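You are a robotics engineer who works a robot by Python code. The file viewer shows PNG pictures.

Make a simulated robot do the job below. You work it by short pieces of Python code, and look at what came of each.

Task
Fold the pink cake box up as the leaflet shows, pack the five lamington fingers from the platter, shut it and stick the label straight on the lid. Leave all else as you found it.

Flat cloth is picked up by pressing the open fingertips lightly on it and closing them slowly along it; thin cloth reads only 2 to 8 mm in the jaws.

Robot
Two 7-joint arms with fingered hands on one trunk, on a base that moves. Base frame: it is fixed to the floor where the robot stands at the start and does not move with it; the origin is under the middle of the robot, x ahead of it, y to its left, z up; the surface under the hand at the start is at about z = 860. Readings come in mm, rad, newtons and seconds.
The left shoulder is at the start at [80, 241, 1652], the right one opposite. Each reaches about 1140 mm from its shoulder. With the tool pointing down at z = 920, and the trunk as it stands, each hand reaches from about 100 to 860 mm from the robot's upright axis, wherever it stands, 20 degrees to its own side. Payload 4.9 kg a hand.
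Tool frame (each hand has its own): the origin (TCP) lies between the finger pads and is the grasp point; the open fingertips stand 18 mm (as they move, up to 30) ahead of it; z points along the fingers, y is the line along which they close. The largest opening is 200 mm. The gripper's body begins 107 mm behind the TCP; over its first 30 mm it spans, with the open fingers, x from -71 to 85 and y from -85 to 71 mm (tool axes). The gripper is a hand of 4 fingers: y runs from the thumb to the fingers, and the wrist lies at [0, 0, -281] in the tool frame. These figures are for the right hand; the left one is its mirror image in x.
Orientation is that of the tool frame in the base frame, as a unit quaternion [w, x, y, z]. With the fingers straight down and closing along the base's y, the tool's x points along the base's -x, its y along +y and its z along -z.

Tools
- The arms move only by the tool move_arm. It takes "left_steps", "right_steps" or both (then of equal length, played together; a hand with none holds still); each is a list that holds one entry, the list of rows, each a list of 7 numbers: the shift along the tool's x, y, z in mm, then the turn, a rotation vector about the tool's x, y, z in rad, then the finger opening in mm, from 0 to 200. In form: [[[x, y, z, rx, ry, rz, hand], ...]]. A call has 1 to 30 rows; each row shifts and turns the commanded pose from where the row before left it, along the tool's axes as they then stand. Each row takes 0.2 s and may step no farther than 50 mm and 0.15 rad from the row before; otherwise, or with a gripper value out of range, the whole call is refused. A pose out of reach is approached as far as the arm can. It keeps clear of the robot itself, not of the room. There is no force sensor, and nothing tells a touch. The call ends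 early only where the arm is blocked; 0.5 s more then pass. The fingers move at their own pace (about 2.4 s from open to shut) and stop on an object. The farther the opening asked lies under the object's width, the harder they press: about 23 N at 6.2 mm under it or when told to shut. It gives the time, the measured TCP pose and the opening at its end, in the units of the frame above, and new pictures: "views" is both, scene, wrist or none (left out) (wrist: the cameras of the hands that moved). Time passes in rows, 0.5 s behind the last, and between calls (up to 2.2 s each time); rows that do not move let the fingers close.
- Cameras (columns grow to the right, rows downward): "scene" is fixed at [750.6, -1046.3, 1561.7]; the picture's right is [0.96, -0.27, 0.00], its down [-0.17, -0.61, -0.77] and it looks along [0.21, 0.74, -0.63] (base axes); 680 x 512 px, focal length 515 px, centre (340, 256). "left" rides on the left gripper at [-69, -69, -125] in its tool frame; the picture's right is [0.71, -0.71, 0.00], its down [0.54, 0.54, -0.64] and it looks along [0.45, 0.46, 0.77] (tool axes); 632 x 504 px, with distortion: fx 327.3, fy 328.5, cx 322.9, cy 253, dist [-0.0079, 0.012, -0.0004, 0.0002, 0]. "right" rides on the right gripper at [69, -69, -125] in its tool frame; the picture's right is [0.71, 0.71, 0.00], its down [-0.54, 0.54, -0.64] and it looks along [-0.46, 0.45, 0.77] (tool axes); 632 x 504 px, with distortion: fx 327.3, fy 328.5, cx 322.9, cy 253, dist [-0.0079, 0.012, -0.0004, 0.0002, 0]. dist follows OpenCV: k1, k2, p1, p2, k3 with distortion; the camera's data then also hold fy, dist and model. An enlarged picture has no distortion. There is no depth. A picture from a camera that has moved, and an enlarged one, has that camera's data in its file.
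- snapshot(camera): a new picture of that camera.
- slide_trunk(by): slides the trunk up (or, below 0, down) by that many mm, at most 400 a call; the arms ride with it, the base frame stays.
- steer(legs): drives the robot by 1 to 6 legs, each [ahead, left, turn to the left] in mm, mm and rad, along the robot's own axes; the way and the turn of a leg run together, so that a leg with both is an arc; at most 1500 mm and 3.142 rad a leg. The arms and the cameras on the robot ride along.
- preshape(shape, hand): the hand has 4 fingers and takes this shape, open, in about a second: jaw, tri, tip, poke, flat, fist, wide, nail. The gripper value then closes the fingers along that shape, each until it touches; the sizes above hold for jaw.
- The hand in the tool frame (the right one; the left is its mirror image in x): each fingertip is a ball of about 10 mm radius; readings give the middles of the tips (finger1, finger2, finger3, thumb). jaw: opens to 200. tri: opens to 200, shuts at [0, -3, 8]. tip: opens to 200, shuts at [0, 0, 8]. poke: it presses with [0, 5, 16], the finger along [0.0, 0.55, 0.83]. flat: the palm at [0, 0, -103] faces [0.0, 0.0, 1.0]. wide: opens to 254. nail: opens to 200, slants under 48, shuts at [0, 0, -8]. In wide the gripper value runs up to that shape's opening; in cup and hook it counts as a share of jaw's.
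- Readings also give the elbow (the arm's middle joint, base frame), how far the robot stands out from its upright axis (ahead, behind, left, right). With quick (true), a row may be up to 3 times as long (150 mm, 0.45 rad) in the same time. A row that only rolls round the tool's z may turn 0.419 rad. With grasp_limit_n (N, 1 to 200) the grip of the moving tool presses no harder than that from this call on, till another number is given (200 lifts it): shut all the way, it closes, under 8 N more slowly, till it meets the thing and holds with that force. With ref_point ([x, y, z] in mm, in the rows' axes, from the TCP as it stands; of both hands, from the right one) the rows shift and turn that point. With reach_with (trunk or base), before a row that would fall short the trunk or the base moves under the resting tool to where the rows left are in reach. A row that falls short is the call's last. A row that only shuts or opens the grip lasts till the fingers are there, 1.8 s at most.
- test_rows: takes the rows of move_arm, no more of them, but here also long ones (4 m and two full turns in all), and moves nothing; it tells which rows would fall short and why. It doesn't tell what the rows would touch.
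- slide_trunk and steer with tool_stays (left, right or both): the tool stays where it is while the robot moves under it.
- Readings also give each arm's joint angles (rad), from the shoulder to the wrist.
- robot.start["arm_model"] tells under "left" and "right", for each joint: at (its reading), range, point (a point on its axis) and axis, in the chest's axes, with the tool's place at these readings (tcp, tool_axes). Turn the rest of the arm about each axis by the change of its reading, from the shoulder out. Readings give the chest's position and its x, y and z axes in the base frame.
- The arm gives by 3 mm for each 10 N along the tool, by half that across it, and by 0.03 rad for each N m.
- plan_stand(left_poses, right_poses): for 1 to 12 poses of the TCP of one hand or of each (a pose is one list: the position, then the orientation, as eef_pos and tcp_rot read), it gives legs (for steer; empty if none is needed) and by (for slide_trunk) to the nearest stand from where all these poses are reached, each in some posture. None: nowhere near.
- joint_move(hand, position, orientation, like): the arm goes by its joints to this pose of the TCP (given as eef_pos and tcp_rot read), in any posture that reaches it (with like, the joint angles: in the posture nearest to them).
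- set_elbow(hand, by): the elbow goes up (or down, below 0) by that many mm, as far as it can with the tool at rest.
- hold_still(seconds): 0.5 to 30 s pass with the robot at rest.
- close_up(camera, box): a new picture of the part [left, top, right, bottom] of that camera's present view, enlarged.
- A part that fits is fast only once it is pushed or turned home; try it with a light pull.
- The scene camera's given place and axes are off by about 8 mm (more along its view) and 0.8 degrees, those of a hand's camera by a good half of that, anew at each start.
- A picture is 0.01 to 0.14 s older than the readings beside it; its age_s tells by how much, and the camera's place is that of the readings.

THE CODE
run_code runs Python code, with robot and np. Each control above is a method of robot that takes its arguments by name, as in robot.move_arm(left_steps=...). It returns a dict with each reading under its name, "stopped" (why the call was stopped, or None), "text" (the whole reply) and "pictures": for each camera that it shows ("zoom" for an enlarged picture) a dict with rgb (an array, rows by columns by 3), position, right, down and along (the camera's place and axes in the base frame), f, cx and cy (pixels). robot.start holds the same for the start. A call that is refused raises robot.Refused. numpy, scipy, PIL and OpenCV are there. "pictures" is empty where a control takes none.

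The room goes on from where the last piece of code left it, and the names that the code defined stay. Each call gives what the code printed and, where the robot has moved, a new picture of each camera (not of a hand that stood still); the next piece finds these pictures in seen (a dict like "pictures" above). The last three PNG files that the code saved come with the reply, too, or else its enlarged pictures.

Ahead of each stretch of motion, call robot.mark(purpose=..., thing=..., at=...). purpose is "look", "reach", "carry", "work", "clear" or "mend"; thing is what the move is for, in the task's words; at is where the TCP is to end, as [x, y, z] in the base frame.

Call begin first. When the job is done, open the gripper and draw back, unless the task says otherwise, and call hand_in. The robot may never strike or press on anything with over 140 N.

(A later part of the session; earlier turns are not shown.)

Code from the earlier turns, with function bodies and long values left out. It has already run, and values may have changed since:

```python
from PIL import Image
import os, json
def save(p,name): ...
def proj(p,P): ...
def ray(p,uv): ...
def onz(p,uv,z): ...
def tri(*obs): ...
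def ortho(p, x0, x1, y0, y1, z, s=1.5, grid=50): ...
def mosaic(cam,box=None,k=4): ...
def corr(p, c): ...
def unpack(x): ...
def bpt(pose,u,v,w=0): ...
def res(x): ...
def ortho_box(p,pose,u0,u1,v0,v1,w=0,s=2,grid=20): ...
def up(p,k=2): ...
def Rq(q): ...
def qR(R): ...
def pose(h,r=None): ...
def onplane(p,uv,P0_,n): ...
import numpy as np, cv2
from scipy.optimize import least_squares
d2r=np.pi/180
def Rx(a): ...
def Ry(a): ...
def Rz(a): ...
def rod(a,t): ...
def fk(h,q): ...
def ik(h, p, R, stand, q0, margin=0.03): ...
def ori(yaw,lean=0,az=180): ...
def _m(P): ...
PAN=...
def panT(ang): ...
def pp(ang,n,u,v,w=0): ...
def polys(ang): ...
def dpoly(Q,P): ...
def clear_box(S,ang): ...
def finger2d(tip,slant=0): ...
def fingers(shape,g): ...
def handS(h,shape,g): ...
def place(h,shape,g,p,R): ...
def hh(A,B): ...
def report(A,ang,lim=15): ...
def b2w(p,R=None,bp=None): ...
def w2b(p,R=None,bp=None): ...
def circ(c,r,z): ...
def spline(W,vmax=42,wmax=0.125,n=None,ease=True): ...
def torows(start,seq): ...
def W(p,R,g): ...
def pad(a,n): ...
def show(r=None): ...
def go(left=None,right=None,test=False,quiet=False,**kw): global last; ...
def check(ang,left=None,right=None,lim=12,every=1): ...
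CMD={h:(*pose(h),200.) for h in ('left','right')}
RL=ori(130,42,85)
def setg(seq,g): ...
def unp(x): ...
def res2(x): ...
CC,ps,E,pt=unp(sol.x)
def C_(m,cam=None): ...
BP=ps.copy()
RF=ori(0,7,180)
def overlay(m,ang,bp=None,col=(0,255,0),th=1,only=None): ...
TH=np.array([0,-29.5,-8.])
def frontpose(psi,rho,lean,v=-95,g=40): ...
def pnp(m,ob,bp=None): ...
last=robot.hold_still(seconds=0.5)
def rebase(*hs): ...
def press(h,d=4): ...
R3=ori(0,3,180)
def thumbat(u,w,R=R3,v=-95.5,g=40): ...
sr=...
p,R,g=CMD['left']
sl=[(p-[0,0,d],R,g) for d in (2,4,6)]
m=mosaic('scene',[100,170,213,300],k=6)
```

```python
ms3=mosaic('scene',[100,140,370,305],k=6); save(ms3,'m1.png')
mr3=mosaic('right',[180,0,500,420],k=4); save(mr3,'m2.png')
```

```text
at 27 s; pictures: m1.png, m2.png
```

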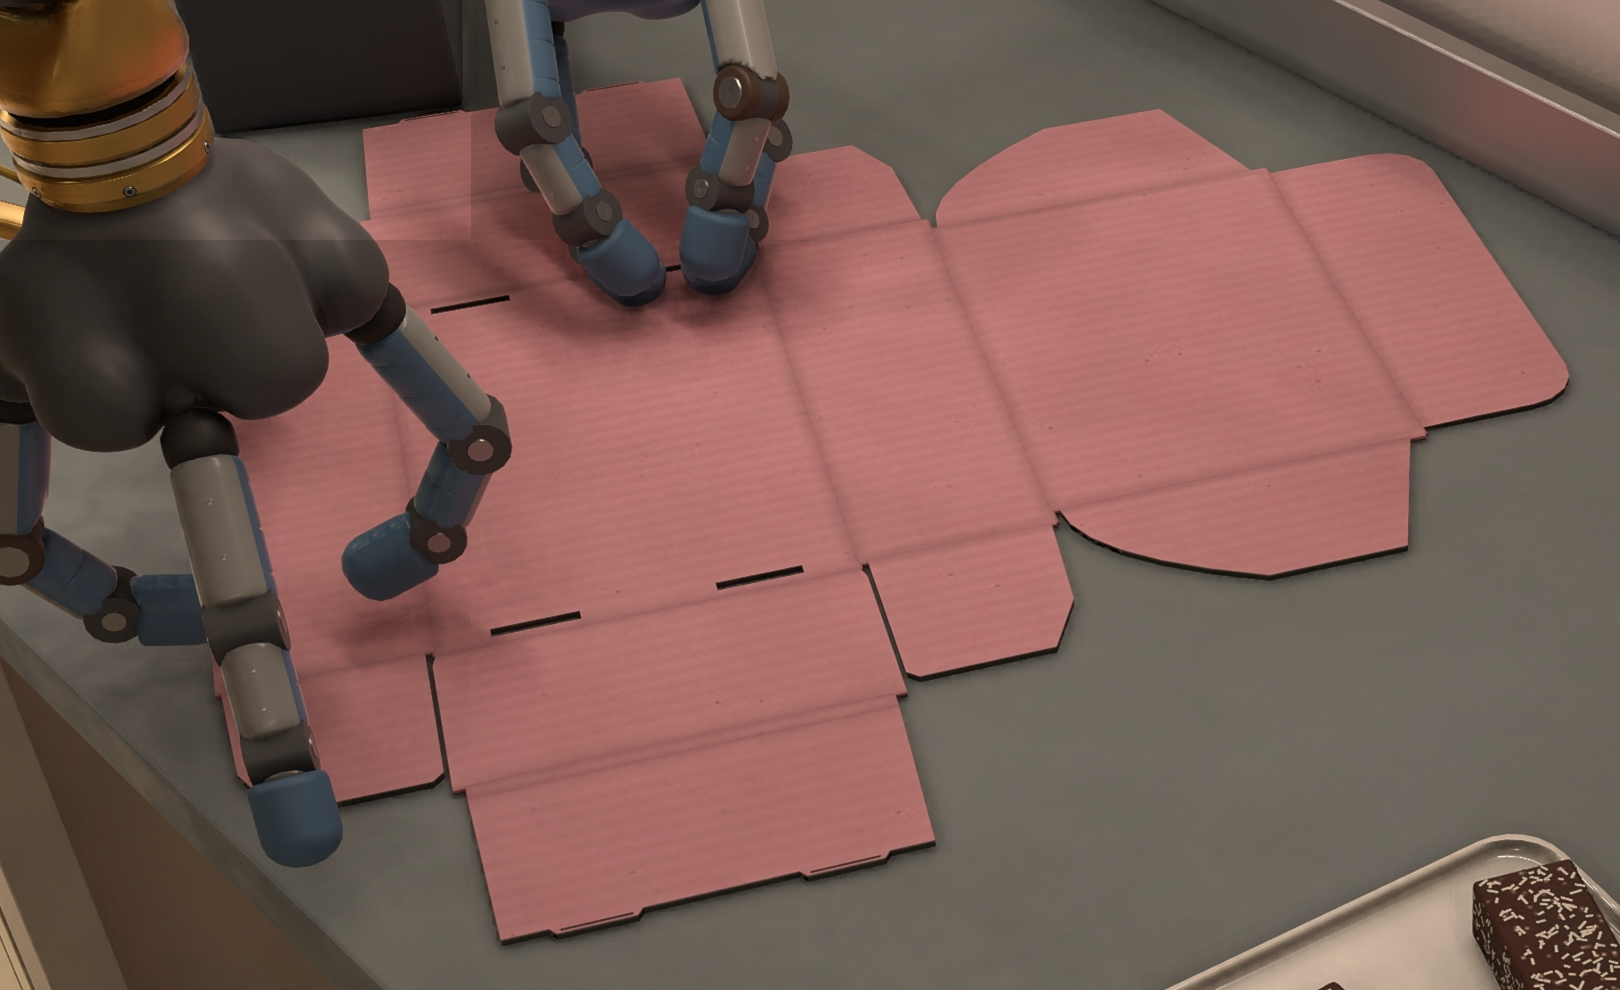

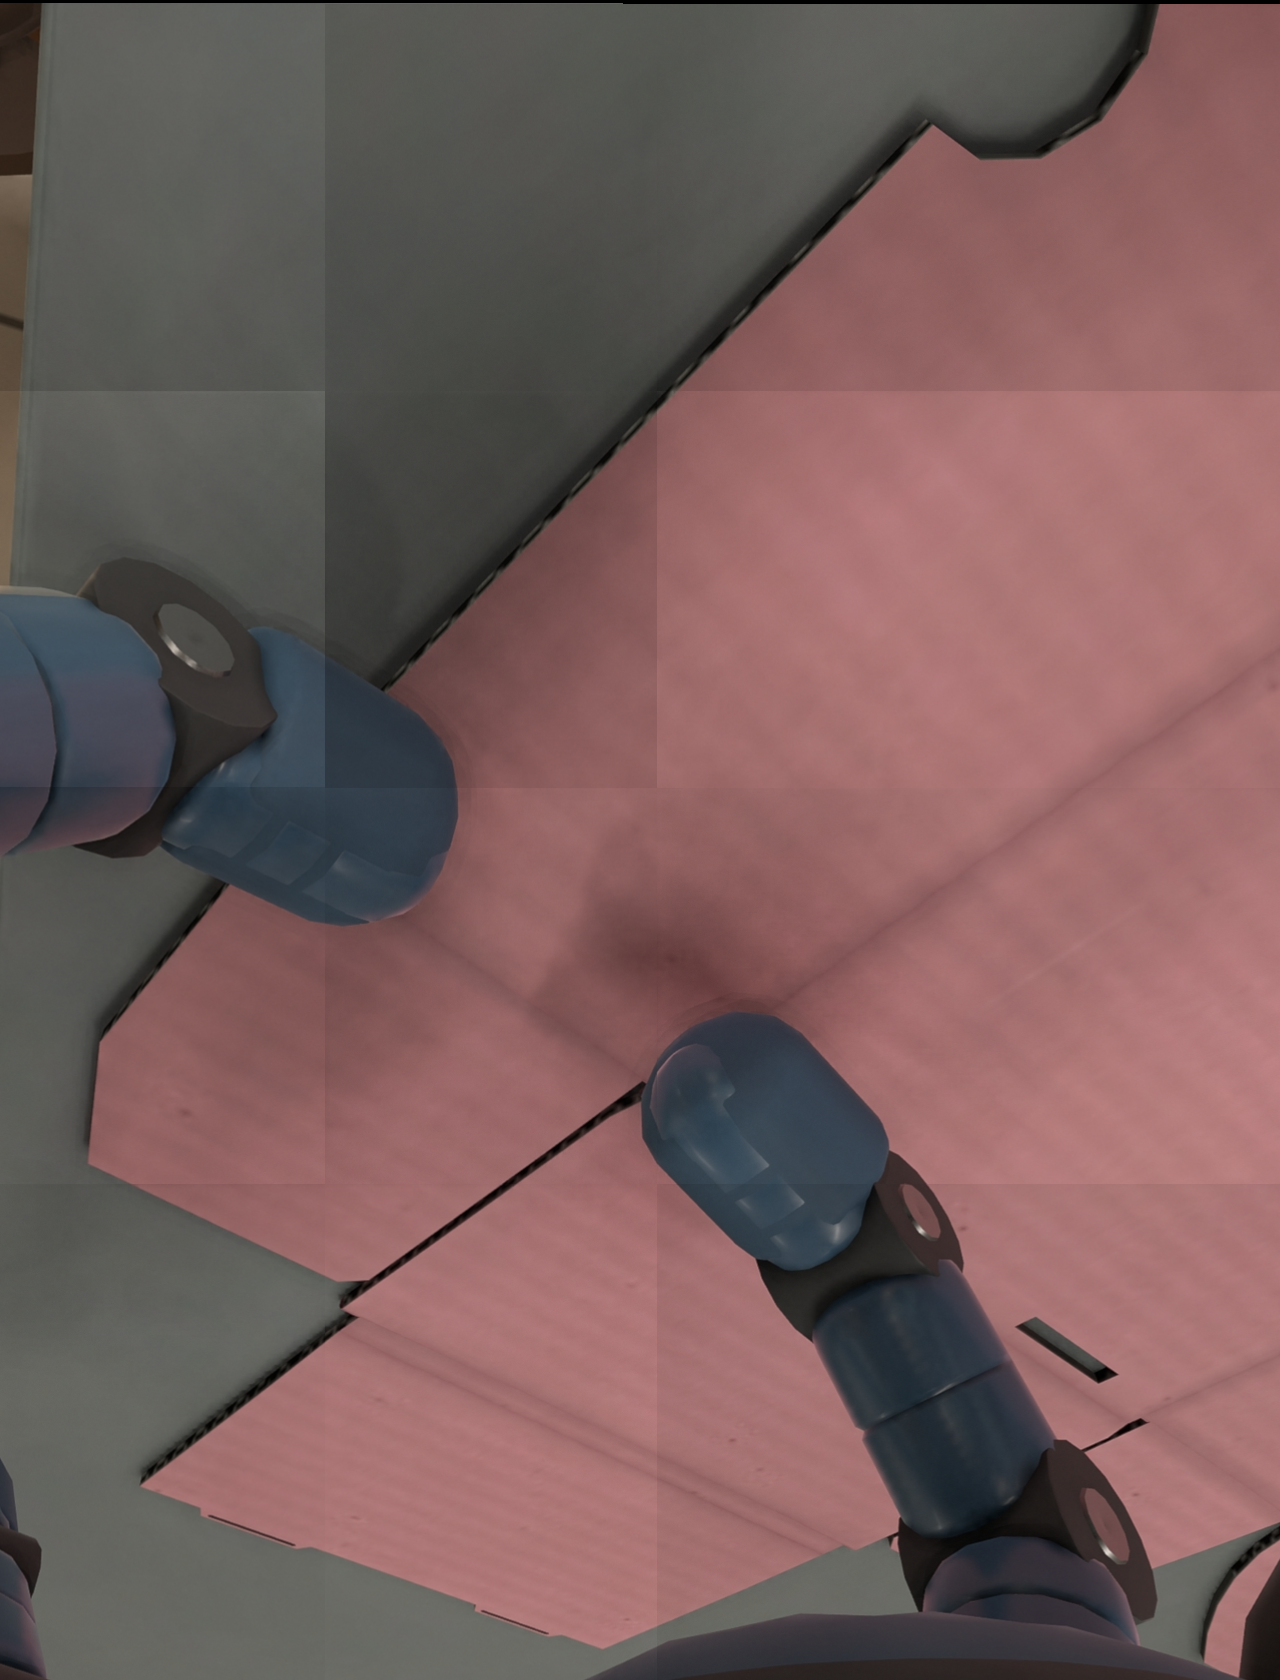

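```python
PN={'inF':'i','inN':'i','outF':'o','outN':'o','s1n':'base','s1f':'base','s2n':'base','s2f':'base','be1':'eB','be2':'eB','be3':'eB','fe1':'eF','fe2':'eF','fe3':'eF','fl1':'fl','fl2':'fl','lidF':'lid','fw':'F','notch':'F'}
def feat(n,s,w=0):
    if isinstance(n,tuple): return n
    pn=PN[n]; pn=pn+('L' if s>0 else 'R') if pn in ('i','o','eB','eF','fl') else pn
    return (pn,pt[n][0],s*pt[n][1],w)
def fitbox(obs,ang,free,bp=None,posefree=True,verbose=True):
    bp=(BP if bp is None else bp).copy(); nm=len(obs)
    def un(x):
        a=dict(ang); a.update(zip(free,x[3:3+len(free)])); b=bp.copy(); b[:3]+=x[:3]*[1,1,d2r]; return a,b,x[3+len(free):].reshape(-1,6)
    def f(x):
        a,b,E=un(x); T=panT(a); r=[]
        for (m,ob),e in zip(obs,E):
            c=corr(C_(m),e*[1,1,1,.002,.002,.002])
            for n,s,uv in ob:
                pn,u,v,w=feat(n,s); r+=list((proj(c,b2w(T[pn][0]@np.array([u,v,w])+T[pn][1],bp=b))-uv)/2)
            r+=list(e*(30 if m['cam']=='scene' else 0.8))
        r+=list(x[:3]*(0.02 if posefree else 10))+list((x[3:3+len(free)]-[ang.get(k,0) for k in free])/60)
        return np.array(r)
    s=least_squares(f,np.r_[0,0,0,[ang.get(k,0) for k in free],np.zeros(6*nm)].astype(float))
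    a,b,E=un(s.x); sd=np.sqrt(np.diag(np.linalg.inv(s.jac.T@s.jac)))
    if verbose: print('shift',s.x[:3],'pose',b[:2],round(b[2]/d2r,2),{k:(round(a[k],1),round(sd[3+i],1)) for i,k in enumerate(free)},'rms',round(np.sqrt(np.mean(s.fun**2)),2),'max',round(np.abs(s.fun).max(),1),'cam err',E[:,:3])
    return a,b
a,b=fitbox([(ms3,[('inN',-1,(500,939)),('inF',-1,(934,842)),('inN',1,(362,129)),('inF',1,(680,78)),('lidF',1,(1268,169)),('lidF',-1,(1427,434)),('fl1',-1,(1407,546)),('s1n',1,(431,311)),('s2f',-1,(802,569)),('fw',-1,(216,694))]),
(mr3,[('notch',-1,(932,124)),('fe3',-1,(101,1043)),('fe2',-1,(89,1163)),('fe1',-1,(338,1280)),('outN',-1,(343,1308)),('inN',-1,(141,1485)),('inF',-1,(603,1648)),('s2n',-1,(1026,1321)),('s2f',-1,(1108,1378))])],{},['F','eFR'])
```

```text
shift [ 1.3 -0.2  0.5] pose [700.3   0.5] 3.85 {'F': (np.float64(0.8), np.float64(0.4)), 'eFR': (np.float64(-0.1), np.float64(0.4))} rms 0.41 max 1.2 cam err [[ 0.  -0.   0. ]
 [-1.6  0.5  0. ]]
at 27 s; pictures: none, as the robot has not moved
```

```python
BP=b.copy(); ANG={'F':0.8}
c=C_(mr3)
for uv in [(42,5),(25,330),(12,585),(2,830),(55,5),(38,330)]:
    P=onz(c,uv,858); print(P,w2b(P),P[:2]@[0.875,0.484])
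c=C_(ms3)
for uv in [(5,620),(200,815),(385,985),(5,648),(355,985)]:
    P=onz(c,uv,859.8); print(P,w2b(P),P[:2]@[0.875,0.484])
rebase()
RU=ori(135)
sl=spline([CMD['left'],W((55,84,38),ori(130,34,85),30),W((108,54,36),ori(135,5,85),40),W((115,50,24),RU,40)],vmax=25)+[W((115,50,18),RU,40),W((115,50,14),RU,40)]
dr=spline([sl[-1],W((115-52,50-56,14),RU,40)],vmax=13)
check({},sl+dr,None,lim=5)
go(sl+dr,None,test=True)
```

```text
[491.8 -72.2 858. ] [-212.9  -58.5   -3.9] 395.42541912693576
[505.4 -95.9 858. ] [-201.   -83.1   -3.9] 395.76560326065317
[ 519.3 -120.3  858. ] [-188.7 -108.3   -3.9] 396.15027900293904
[ 536.9 -150.5  858. ] [-173.2 -139.7   -3.9] 396.93602286666226
[492.6 -71.3 858. ] [-212.1  -57.7   -3.9] 396.4825484930897
[506.2 -95.  858. ] [-200.   -82.2   -3.9] 396.98293873309194
[482.1 -57.5 859.8] [-221.6  -43.2   -2.1] 394.04009130003635
[ 553.2 -186.1  859.8] [-159.3 -176.3   -2.1] 393.9841805411753
[ 611.9 -285.4  859.8] [-107.4 -279.2   -2.1] 397.3262595861637
[483.4 -74.5 859.8] [-221.5  -60.2   -2.1] 386.8769488289357
[ 602.8 -282.8  859.8] [-116.3 -276.1   -2.1] 390.5569252533154
8 hh (130.8, 'f3_0', 'f2_1') L {'B': (-0.5, 'tip1'), 'table': (1.5, 'tip1')} R {}
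9 hh (130.8, 'f3_0', 'f2_1') L {'B': (-4.5, 'tip1'), 'table': (-2.5, 'tip1')} R {}
10 hh (125.6, 'f3_0', 'f2_1') L {'base': (4.3, 'tip2'), 'B': (-4.5, 'tip1'), 'table': (-2.5, 'tip1')} R {}
11 hh (115.8, 'f3_0', 'f2_1') L {'base': (-1.3, 'tip2'), 'B': (-4.5, 'tip1'), 'table': (-2.5, 'tip1')} R {}
12 hh (104.3, 'f3_0', 'f2_1') L {'base': (-4.5, 'tip2'), 'B': (-4.5, 'tip1'), 'table': (-2.5, 'tip1')} R {}
13 hh (92.8, 'f3_0', 'f2_1') L {'base': (-4.5, 'tip2'), 'B': (-4.5, 'tip1'), 'table': (-2.5, 'tip1')} R {}
14 hh (81.3, 'f3_0', 'f2_1') L {'base': (-4.5, 'tip2'), 'B': (-4.5, 'tip1'), 'table': (-2.5, 'tip1')} R {}
15 hh (69.9, 'f3_0', 'f2_1') L {'base': (-4.5, 'tip2'), 'B': (-4.5, 'tip1'), 'table': (-2.5, 'tip1')} R {}
16 hh (60.2, 'f3_0', 'f2_1') L {'base': (-4.5, 'tip2'), 'B': (-4.5, 'tip1'), 'table': (-2.5, 'tip1')} R {}
17 hh (55.0, 'f3_0', 'f2_1') L {'base': (-4.5, 'tip2'), 'B': (-4.5, 'tip1'), 'table': (-2.5, 'tip1')} R {}
every row is in reach
left fingertips at the last pose, as now bent (base frame): [[775.0, 12.0, 846.0], [747.0, 9.0, 846.0], [749.0, -18.0, 846.0], [777.0, -16.0, 846.0]]
at 27 s; pictures: scene
```

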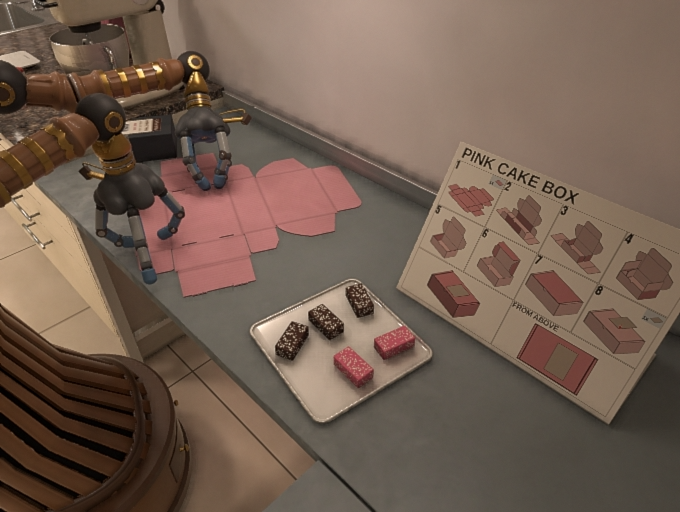

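```python
import re
def aim(h,rows=None):
    r=robot.test_rows(**{h+'_steps':[rows or [[0,0,0,0,0,0,CMD[h][2]]]]})
    line=[l for l in r['text'].split('\n') if 'fingertips at the last' in l][0]
    T=np.array(json.loads(line.split(': ',1)[1])); return T,r
for h in ('left','right'):
    T,r=aim(h); F=np.array(last[h+'_fingertips']); R=CMD[h][1]
    p=(T-F@R.T).mean(0); print(h,'aim',w2b(p),'meas',w2b(pose(h)[0]),(T-F@R.T-p).round(1).tolist()); print({k:v for k,v in r.items() if k not in('text','pictures')})
print(last['chest axes'])
```

```text
left aim [41.2 86.1  4.1] meas [42.3 87.2 25.8] [[0.1, -0.9, 0.2], [-0.1, 0.5, 0.7], [0.3, 0.3, -0.2], [-0.4, 0.2, -0.7]]
{'stopped': None, 'every row is in reach': '', 'left fingertips at the last pose, as now bent (base frame)': [[749.0, 93.0, 851.0], [721.0, 94.0, 852.0], [721.0, 74.0, 869.0], [749.0, 73.0, 869.0]]}
right aim [-119.4  -93.4   19. ] meas [-119.4  -94.7   19.6] [[-0.3, 0.1, 0.5], [0.5, 0.4, 0.8], [0.1, 0.1, 0.3], [-0.2, -0.6, -1.6]]
{'stopped': None, 'every row is in reach': '', 'right fingertips at the last pose, as now bent (base frame)': [[578.0, 43.0, 892.0], [617.0, -99.0, 891.0], [595.0, -247.0, 894.0], [557.0, -103.0, 887.0]]}
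[[0.9904, 0.1384, 0.0016], [-0.1384, 0.9904, 0.0004], [-0.0015, -0.0007, 1.0]]
at 27 s; pictures: scene
```

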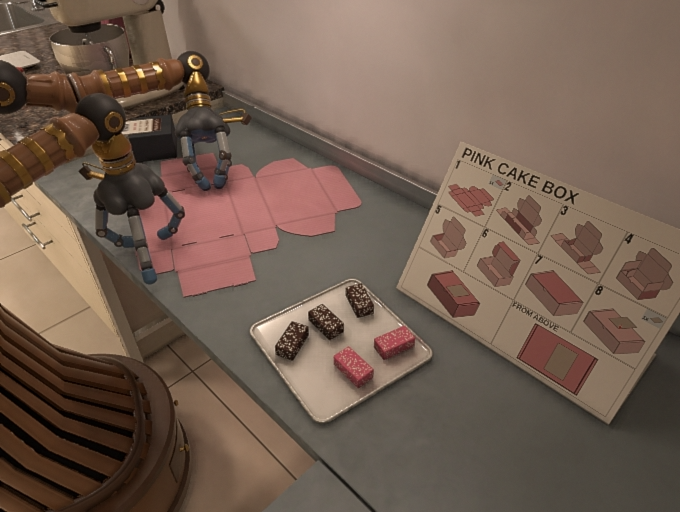

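```python
def sync(*hs):
    for h in hs or list(CMD):
        T,r=aim(h); F=np.array(last[h+'_fingertips']); R=CMD[h][1]
        p=(T-F@R.T).mean(0); print(h,'sync by',p-CMD[h][0]); CMD[h]=(p,R,CMD[h][2])
def rebase(*a): raise Exception('no')
sync()
sl=[W((42,87,18),RL,20),W((43,87,31),RL,20)]
sl+=spline([sl[-1],W((58,82,40),ori(130,32,85),30),W((108,54,36),ori(135,5,85),40),W((115,50,25),RU,40)],vmax=25)+[W((115,50,19),RU,40),W((115,50,15.5),RU,40)]
robot.mark(purpose='reach',thing='back wall of the pink cake box',at=list(map(float,sl[-1][0])))
r=go(sl,None)
print(last['chest axes'])
```

```text
left sync by [ -1.   -1.2 -21.8]
right sync by [-0.1  1.2 -0.6]
TEXT ["left joints allow a turn about the tool's z of: [5.76, -0.524]"]
left box [114.3  49.8  20.4] err [-0.7 -0.3  4.9] rot [ 0.1 -0.1 -0.2] g 40.0 q [-0.438, 0.216, 0.176, 1.478, -0.04, -1.689, 2.543]
   tips [[-30.3, 0.0, 8.3], [0.6, 30.2, 7.4], [29.4, 0.7, 8.7], [-0.2, -30.8, 8.4]]
right box [-117.9  -94.7   18.8] err [ 1.6 -1.1 -0.2] rot [-0.  -0.2 -0. ] g 39.1 q [-0.339, -0.281, -0.225, 1.991, -0.094, -1.672, 0.621]
   tips [[143.9, -0.1, -10.6], [-0.3, 29.6, -7.8], [-146.5, -0.4, -12.8], [0.1, -29.8, -9.3]]
t 29.5 stopped None base [220.9, -111.1, 0.135] chest [222.6, -106.5, 1584.7]
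[[0.9904, 0.1384, -0.0018], [-0.1384, 0.9904, 0.0001], [0.0018, 0.0002, 1.0]]
at 29 s; pictures: scene, left
```

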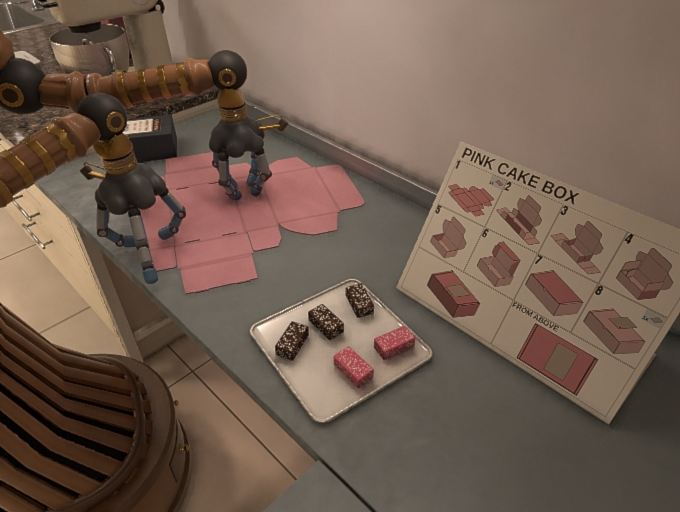

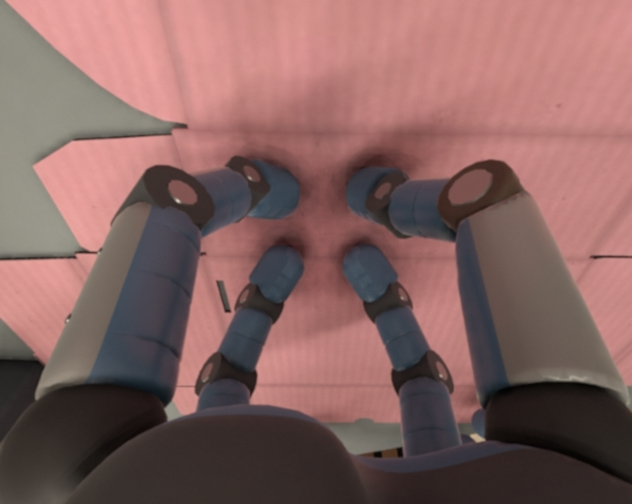

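```python
lib3=r'''
from scipy.ndimage import map_coordinates, gaussian_filter
def pinkness(m):
    if 'pk' not in m:
        a=m['rgb'].astype(float); pk=(a[...,0]-a[...,1])/(a.sum(2)+25)
        m['pk']=gaussian_filter(pk,0.8)
    return m['pk']
def _edges():
    E=[]
    for n,(par,p,a,P) in PAN.items():
        if n=='base': continue
        P=np.array(P,float); cen=P.mean(0)
        hinges=[(p,a)]+[(PAN[k][1],PAN[k][2]) for k in PAN if PAN[k][0]==n]
        for i in range(len(P)):
            A,B=P[i],P[(i+1)%len(P)]
            if any(abs(np.cross(np.r_[A-np.array(hp),0],np.r_[ha,0])[2])<1.2 and abs(np.cross(np.r_[B-np.array(hp),0],np.r_[ha,0])[2])<1.2 for hp,ha in hinges): continue
            L=np.linalg.norm(B-A)
            if L<12: continue
            e=(B-A)/L; nr=np.array([e[1],-e[0]]); nr*=np.sign(nr@(A-cen))
            for t in np.linspace(4,L-4,max(2,int(L/6))):
                q=A+e*t
                if n=='F' and abs(q[1])<14: continue
                if n[0]=='i' and abs(q[1])>265 and 22<abs(q[0])<59: continue
                if n[:2]=='fl' and q[0]<215: continue
                E.append((n,q,e,nr))
    return E
EDG=_edges()
def autofit(ms,ang,free=(),bp=None,searches=(14,8,4,2),skip=(),posefree=True,verbose=True,tilt=False):
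    bp=(BP if bp is None else bp).copy(); free=list(free); nf=len(free)
    def un(x):
        a=dict(ang); a.update(zip(free,map(float,x[3:3+nf]))); b=bp.copy(); b[:3]+=x[:3]*[1,1,d2r]; return a,b,x[3+nf:].reshape(-1,6)
    x=np.r_[0,0,0,[ang.get(k,0) for k in free],np.zeros(6*len(ms))].astype(float); x0=x.copy()
    C0=[C_(m) for m in ms]; sc=np.array([1,1,1,.002,.002,.002])
    for srch in searches:
        a,b,E=un(x); T=panT(a); M=[]
        for k,m in enumerate(ms):
            c=corr(C0[k],E[k]*sc); cam=w2b(c['position'],bp=b); pk=pinkness(m); H,Wd=pk.shape; lst=[]
            for n,q,e,nr in EDG:
                if n in skip: continue
                R,t=T[n]; lc=R.T@(cam-t); wf=0 if lc[2]>0 else -2
                X=R@np.r_[q,wf]+t; d=cam-X; dist=np.linalg.norm(d)
                if abs(lc[2])/dist<0.12: continue
                hid=False
                for n2 in PAN:
                    if n2==n: continue
                    R2,t2=T[n2]; o=R2.T@(X-t2); dd=R2.T@d
                    if abs(dd[2])<1e-6: continue
                    s=(-1-o[2])/dd[2]
                    if s*dist>5 and s<1 and dpoly((o+s*dd)[None,:2],PAN[n2][3])[0]<2: hid=True; break
                if hid: continue
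                uv=proj(c,b2w(np.array([X,X+R@np.r_[e,0],X+R@np.r_[nr,0]]),bp=b))
                tg=uv[1]-uv[0]; tg/=np.linalg.norm(tg); nn=np.array([tg[1],-tg[0]]); nn*=np.sign(nn@(uv[2]-uv[0]))
                ppm=c['f']/dist; Lp=max(srch*ppm,4); ss=np.arange(-Lp-3,Lp+3.1,0.5); Q=uv[0]+ss[:,None]*nn
                if Q.min()<5 or Q[:,0].max()>Wd-5 or Q[:,1].max()>H-5: continue
                pr=map_coordinates(pk,[Q[:,1]-.5,Q[:,0]-.5],order=1)
                ins=np.minimum(pr[:-10],pr[2:-8]); out=pr[10:]; g=np.where(ins>0.105,ins-out,0)
                if g.max()<0.06: continue
                cand=[i for i in range(1,len(g)-1) if g[i]>0.06 and g[i]>=g[i-1] and g[i]>=g[i+1]]
                if not cand: continue
                i=min(cand,key=lambda i:abs(ss[i+5])); th=(pr[i]+pr[i+10])/2; j=i+int(np.argmax(pr[i:i+11]<th))
                lst.append((n,np.r_[q,wf],uv[0]+(ss[j]-.25)*nn,nn,ppm))
            M.append(lst)
        def f(x):
            a,b,E=un(x); T=panT(a); r=[]
            for k,lst in enumerate(M):
                c=corr(C0[k],E[k]*sc)
                if lst:
                    X=np.array([T[l[0]][0]@l[1]+T[l[0]][1] for l in lst]); uv=proj(c,b2w(X,bp=b))
                    d=((uv-np.array([l[2] for l in lst]))*np.array([l[3] for l in lst])).sum(1)/np.array([l[4] for l in lst])
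                    s_=max(srch/5,0.5); r+=list(np.sign(d)*np.sqrt(np.log1p((d/s_)**2))*s_)
                r+=list(E[k]*(30 if ms[k]['cam']=='scene' else 0.7))
            r+=list(x[:3]*(0.02 if posefree else 10))+list((x[3:3+nf]-x0[3:3+nf])/40)
            return np.array(r)
        s=least_squares(f,x,max_nfev=25); x=s.x
    a,b,E=un(x); sd=np.sqrt(np.diag(np.linalg.inv(s.jac.T@s.jac)))
    if verbose: print('shift',x[:3],'pose',b[:2],round(b[2]/d2r,2),{k:(round(a[k],1),round(float(sd[3+i]),1)) for i,k in enumerate(free)},'n',[len(l) for l in M],'rms',round(np.sqrt(np.mean(s.fun**2)),2),'camerr',E[:,:3].tolist() and E[:,:3])
    return a,b
'''
open('lib3.py','w').write(lib3); exec(lib3)
m=mosaic('scene',[100,130,380,320],k=4)
a,b=autofit([m],ANG,['F']); overlay(m,a,b).save('m1.png')
```

```text
shift [ 8.3  5.  -0.8] pose [708.6   5.5] 3.04 {'F': (-0.0, 1.2)} n [191] rms 0.43 camerr [[-0.  0.  0.]]
at 29 s; pictures: m1.png
```

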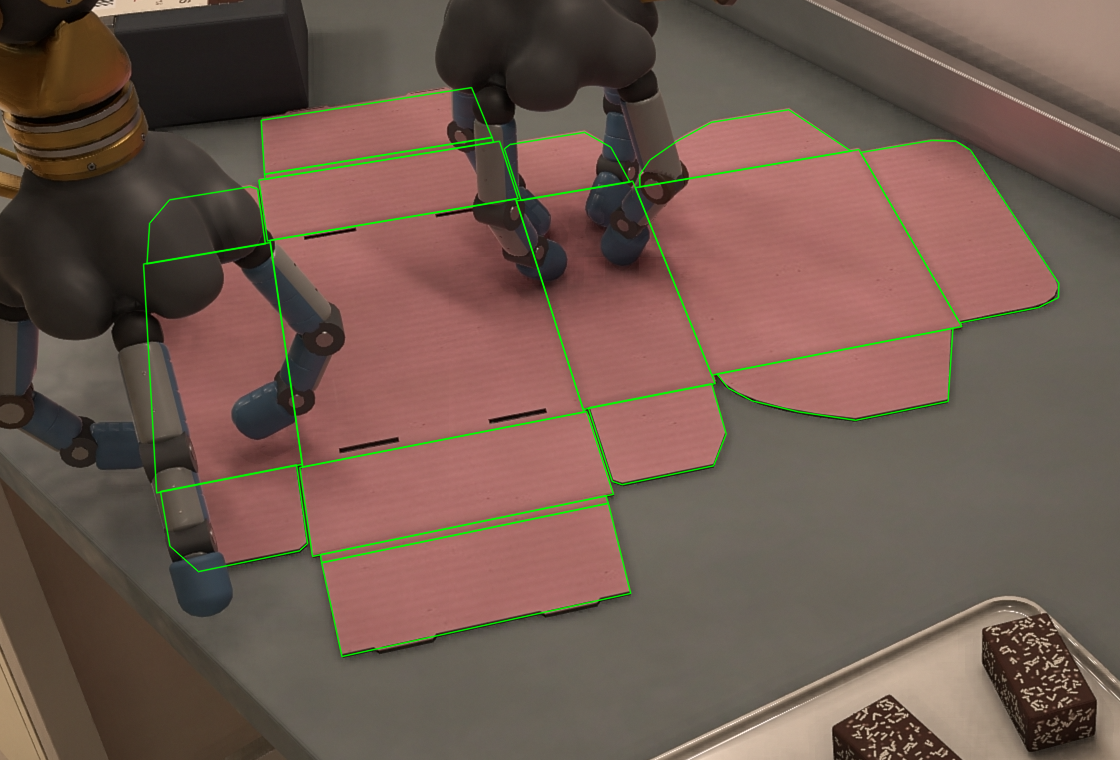

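```python
BP=b.copy(); ANG={}
p,R,g=CMD['left']
sl=spline([(p,R,28),(p+[-54,-58,1],R,28)],vmax=14)
robot.mark(purpose='carry',thing='flat pink cake box, to the edge of the table',at=list(map(float,sl[-1][0])))
r=go(sl,None)
m=mosaic('scene',[90,140,370,330],k=4)
bp=BP.copy(); bp[:2]+=[-54,-58]
a,b=autofit([m],ANG,[],bp=bp,searches=(25,12,6,3,2)); overlay(m,a,b).save('m1.png')
```

```text
TEXT ["left joints allow a turn about the tool's z of: [5.76, -0.349]"]
left box [49.  -7.6 21. ] err [0.2 0.4 4.5] rot [ 0.1 -0.3 -0.1] g 28.6 q [-0.532, 0.12, 0.124, 1.599, -0.017, -1.712, 2.691]
   tips [[-24.0, 0.3, 7.8], [-1.2, 23.4, 8.1], [23.4, -0.5, 8.2], [0.0, -24.2, 8.6]]
right box [-125.3  -99.6   19.8] err [1.3 0.2 0.8] rot [-0.1  0.1  0.1] g 39.1 q [-0.339, -0.281, -0.225, 1.99, -0.094, -1.67, 0.623]
   tips [[143.9, -0.1, -10.6], [-0.3, 29.6, -7.8], [-146.5, -0.4, -12.8], [0.1, -29.8, -9.3]]
t 31.5 stopped None base [220.9, -111.1, 0.135] chest [222.9, -106.4, 1584.5]
shift [ -7.8 -11.4  -3.4] pose [646.7 -64. ] -0.35 {} n [16] rms 0.46 camerr [[ 0. -0. -0.]]
at 31 s; pictures: scene, left, m1.png
```

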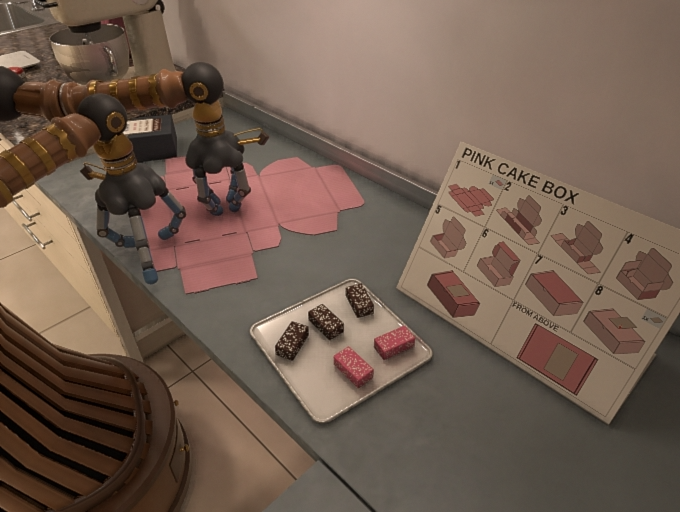

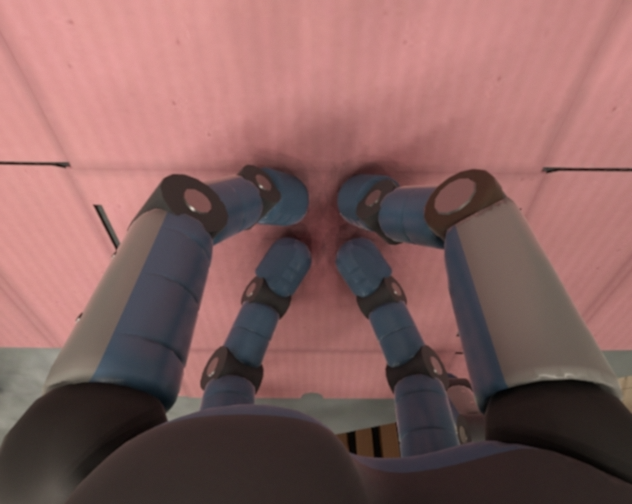

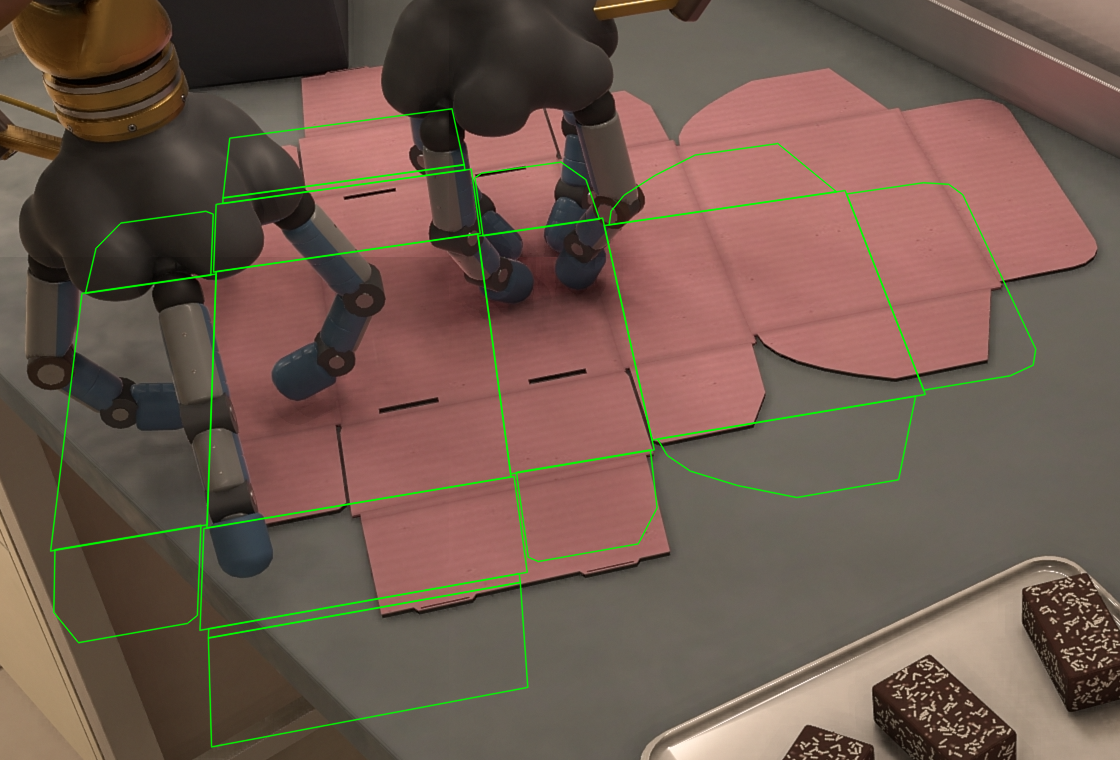

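```python
a,b=autofit([m],ANG,[]); BP=b.copy()
RP=ori(135,20,45); F1=np.array([-24,0,8.])
def tipat(c,R,F,g): return W(np.array(c,float)-R@F,R,g)
p,R,g=CMD['left']
sl=[(p+[0,0,10],R,28)]
sl+=spline([sl[-1],tipat((85,30,30),ori(135,5,45),F1,28),tipat((170,155,28),RP,F1,28),tipat((177,163,14),RP,F1,28)],vmax=42)
sl+=[tipat((175,160,9.5),RP,F1,28)]
sl+=spline([sl[-1],tipat((156,135,9.2),RP,F1,28),tipat((108,71,9.2),RP,F1,28)],vmax=14)
check({},sl[:-6],None,lim=4)
go(sl,None,test=True)
robot.mark(purpose='carry',thing='flat pink cake box, to the edge of the table',at=list(map(float,sl[-1][0])))
r=go(sl,None)
m=mosaic('scene',[90,140,370,330],k=4); save(m,'m1.png')
```

```text
shift [-0.1 -0.3 -0. ] pose [708.4   5.2] 3.02 {} n [186] rms 0.4 camerr [[0. 0. 0.]]
8 hh (257.6, 'f3_1', 'f1_2') L {'table': (1.0, 'tip1')} R {}
9 hh (253.4, 'f3_1', 'f1_2') L {'flL': (3.8, 'tip1'), 'table': (0.9, 'tip1')} R {}
10 hh (245.5, 'f3_1', 'f1_2') L {'flL': (2.1, 'tip1'), 'table': (0.8, 'tip1')} R {}
11 hh (236.5, 'f3_1', 'f1_2') L {'eBL': (3.6, 'tip1'), 'flL': (1.3, 'tip1'), 'table': (0.7, 'tip1')} R {}
12 hh (226.5, 'f3_1', 'f2_1') L {'eBL': (-0.7, 'tip1'), 'flL': (1.9, 'tip1'), 'table': (0.7, 'tip1')} R {}
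13 hh (214.9, 'f3_1', 'f2_1') L {'B': (-0.1, 'tip1'), 'eBL': (-1.3, 'tip1'), 'table': (0.7, 'tip1')} R {}
every row is in reach
left fingertips at the last pose, as now bent (base frame): [[812.0, 82.0, 871.0], [781.0, 81.0, 879.0], [782.0, 48.0, 888.0], [815.0, 49.0, 880.0]]
TEXT ["left joints allow a turn about the tool's z of: [5.585, -0.698]"]
left box [93.6 57.3 26.1] err [-0.4  0.3  1.2] rot [ 0.1 -0.2 -0.2] g 26.9 q [-0.349, 0.328, 0.284, 1.306, 0.159, -1.864, 2.386]
   tips [[-22.5, 0.3, 7.2], [-0.3, 22.3, 7.0], [24.1, 0.0, 9.5], [0.0, -24.2, 8.6]]
right box [-125.1  -99.2   19.7] err [1.3 0.3 0.7] rot [-0.1  0.1  0.1] g 39.1 q [-0.339, -0.283, -0.225, 1.991, -0.096, -1.67, 0.623]
   tips [[143.9, -0.1, -10.6], [-0.3, 29.6, -7.8], [-146.5, -0.4, -12.8], [0.1, -29.8, -9.3]]
t 36.6 stopped None base [220.9, -111.1, 0.135] chest [223.1, -107.4, 1583.8]
at 37 s; pictures: scene, left, m1.png
```

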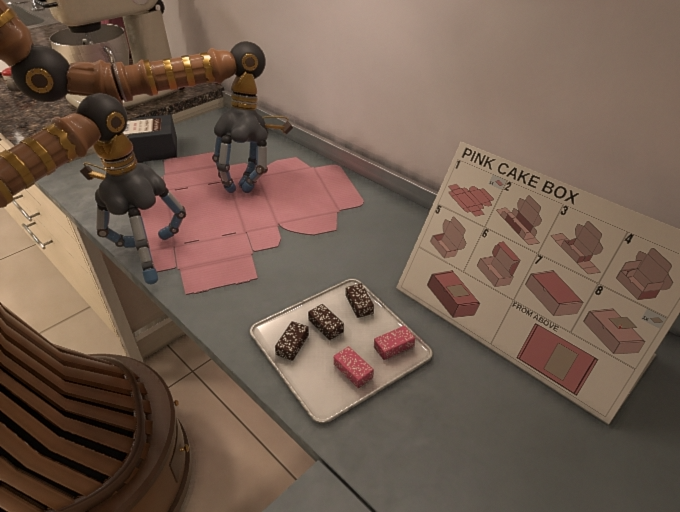

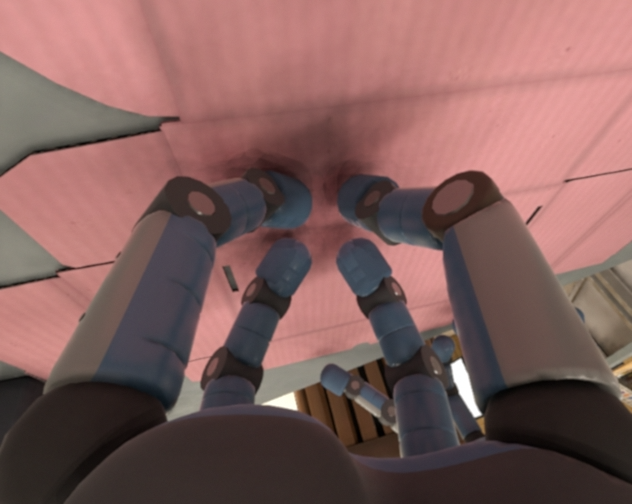

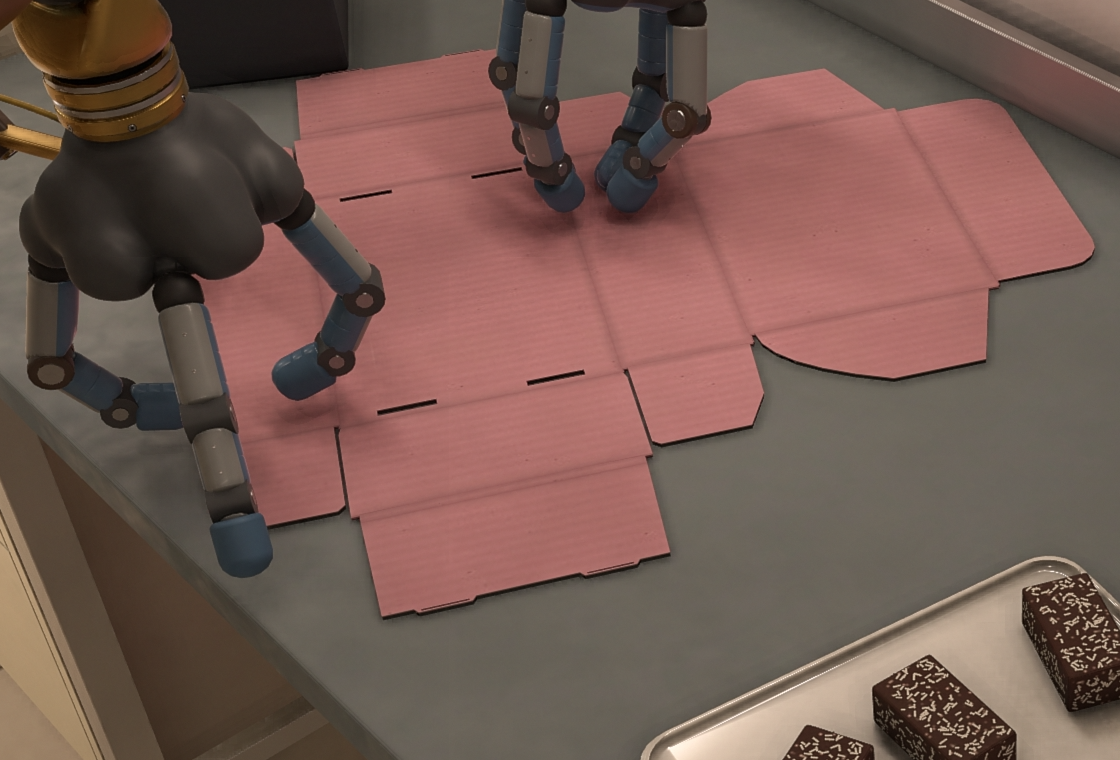

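```python
a,b=autofit([m],ANG,[]); BP=b.copy()
mlA=mosaic('left',[0,60,632,330],k=2); autofit([m,mlA],ANG,[],posefree=False,searches=(4,2,2))
RP=ori(130,8,85); FM=np.array([-55,55,8.])
mid=np.array([160.5,187,0])
p,R,g=CMD['left']
sl=[(p+[0,0,12],R,120)]
sl+=setg(spline([sl[-1],tipat(mid+[0,0,42],RP,FM,200),tipat(mid+[8,11,30],RP,FM,200)],n=9),200)
sl+=[tipat(mid+[8,11,w],RP,FM,200) for w in (20,12,7.3)]
check({},sl,None,lim=4); go(sl,None,test=True)
robot.mark(purpose='mend',thing='left edge of the flat pink cake box',at=list(map(float,sl[-1][0])))
r=go(sl,None)
mlB=mosaic('left',[0,0,632,420],k=2); a,b=autofit([mlB],ANG,[],posefree=False,searches=(4,2,2)); overlay(mlB,ANG).save('m2.png')
m=mosaic('scene',[170,130,340,230],k=6); save(m,'m1.png')
```

```text
shift [-1.7 -1.1  0.4] pose [706.7   4.1] 3.4 {} n [190] rms 0.43 camerr [[0. 0. 0.]]
shift [0. 0. 0.] pose [706.7   4.1] 3.4 {} n [191, 33] rms 0.42 camerr [[-0.   0.   0. ]
 [ 1.7 -1.   1. ]]
0 hh (121.8, 'tip3', 'f2_1') L {'B': (-5.0, 'tip1'), 'lid': (0.6, 'tip1'), 'eBL': (3.1, 'tip1'), 'table': (-3.0, 'tip1')} R {}
1 hh (88.7, 'tip3', 'f2_1') L {'flL': (-10.8, 'tip1'), 'table': (-10.2, 'tip1')} R {}
2 hh (99.2, 'tip3', 'f2_1') L {'flL': (-1.7, 'tip1'), 'table': (0.3, 'tip1')} R {}
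11 hh (175.0, 'f3_2', 'f2_1') L {'table': (3.5, 'tip1')} R {}
12 hh (175.8, 'f3_2', 'f2_1') L {'table': (-1.2, 'tip1')} R {}
every row is in reach
left fingertips at the last pose, as now bent (base frame): [[877.0, 149.0, 878.0], [845.0, 151.0, 878.0], [844.0, 118.0, 882.0], [877.0, 117.0, 883.0]]
TEXT ["left joints allow a turn about the tool's z of: [5.411, -0.873]"]
left box [163.8 122.5  25.9] err [ 1.9  0.2 -0.1] rot [ 0.3  0.2 -0. ] g 198.8 q [-0.276, 0.333, 0.262, 1.335, 0.049, -1.676, 2.222]
   tips [[-110.5, 0.1, 7.1], [-0.2, 110.2, 8.0], [109.8, 0.4, 8.5], [0.7, -109.7, 8.1]]
right box [-124.   -97.3   19.7] err [1.3 0.4 0.7] rot [-0.1  0.1  0.1] g 39.1 q [-0.339, -0.283, -0.225, 1.991, -0.096, -1.67, 0.623]
   tips [[143.9, -0.1, -10.6], [-0.3, 29.6, -7.8], [-146.5, -0.4, -12.8], [0.1, -29.8, -9.3]]
t 39.6 stopped None base [220.9, -111.1, 0.135] chest [223.3, -107.3, 1583.8]
shift [0. 0. 0.] pose [706.7   4.1] 3.42 {} n [38] rms 0.31 camerr [[ 1.7  0.7 -0.2]]
at 40 s; pictures: scene, left, m2.png, m1.png
```

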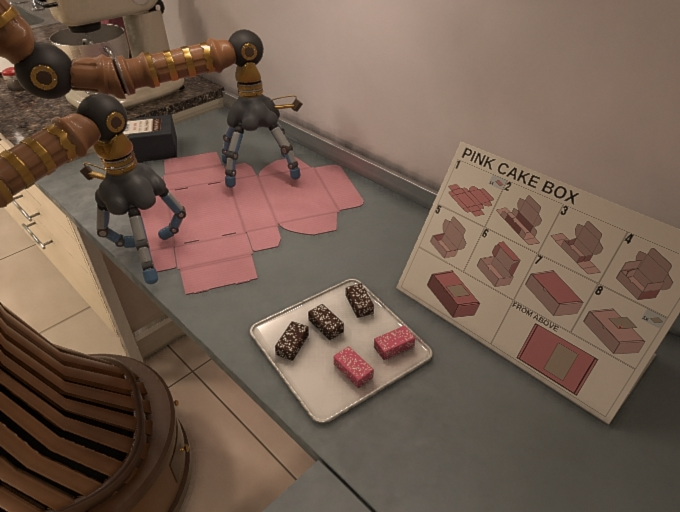

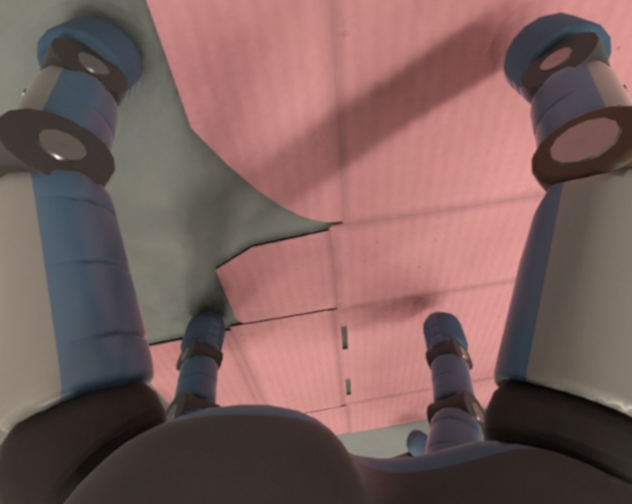

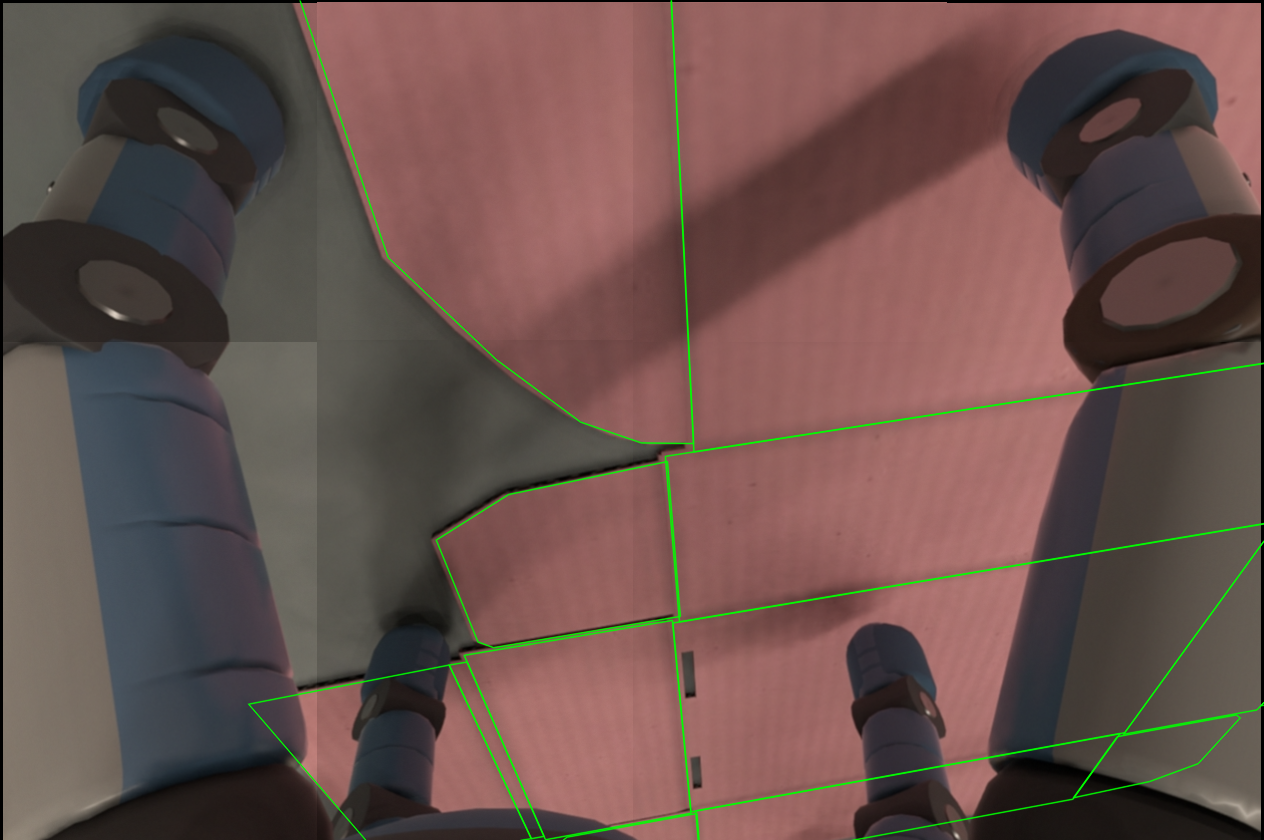

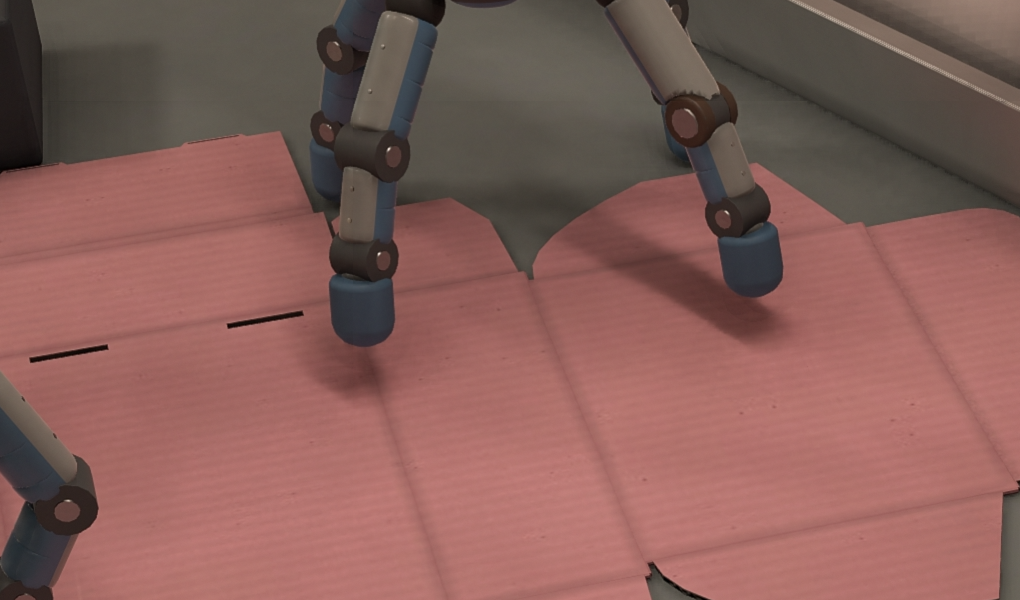

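```python
sl=[tipat(mid+[6,9,5.3],RP,FM,200)]
sl+=spline([sl[-1],tipat(mid+[-48,-64,5.3],RP,FM,200)],vmax=13)
robot.mark(purpose='carry',thing='flat pink cake box, to the edge of the table',at=list(map(float,sl[-1][0])))
r=go(sl,None)
m=mosaic('scene',[90,140,370,330],k=4); save(m,'m1.png')
```

```text
TEXT ["left joints allow a turn about the tool's z of: [5.411, -0.698]"]
left box [106.2  49.6  24.4] err [0.2 2.2 0.4] rot [ 1.   0.1 -0.1] g 199.0 q [-0.405, 0.206, 0.215, 1.499, 0.079, -1.695, 2.393]
   tips [[-110.5, 0.1, 7.1], [-0.2, 110.2, 8.0], [109.8, 0.4, 8.5], [0.7, -109.7, 8.1]]
right box [-124.   -97.4   19.7] err [1.3 0.3 0.7] rot [-0.1  0.1  0.1] g 39.1 q [-0.339, -0.281, -0.225, 1.99, -0.094, -1.67, 0.623]
   tips [[143.9, -0.1, -10.6], [-0.3, 29.6, -7.8], [-146.5, -0.4, -12.8], [0.1, -29.8, -9.3]]
t 42.2 stopped None base [220.9, -111.1, 0.135] chest [223.1, -107.3, 1584.9]
at 42 s; pictures: scene, left, m1.png
```

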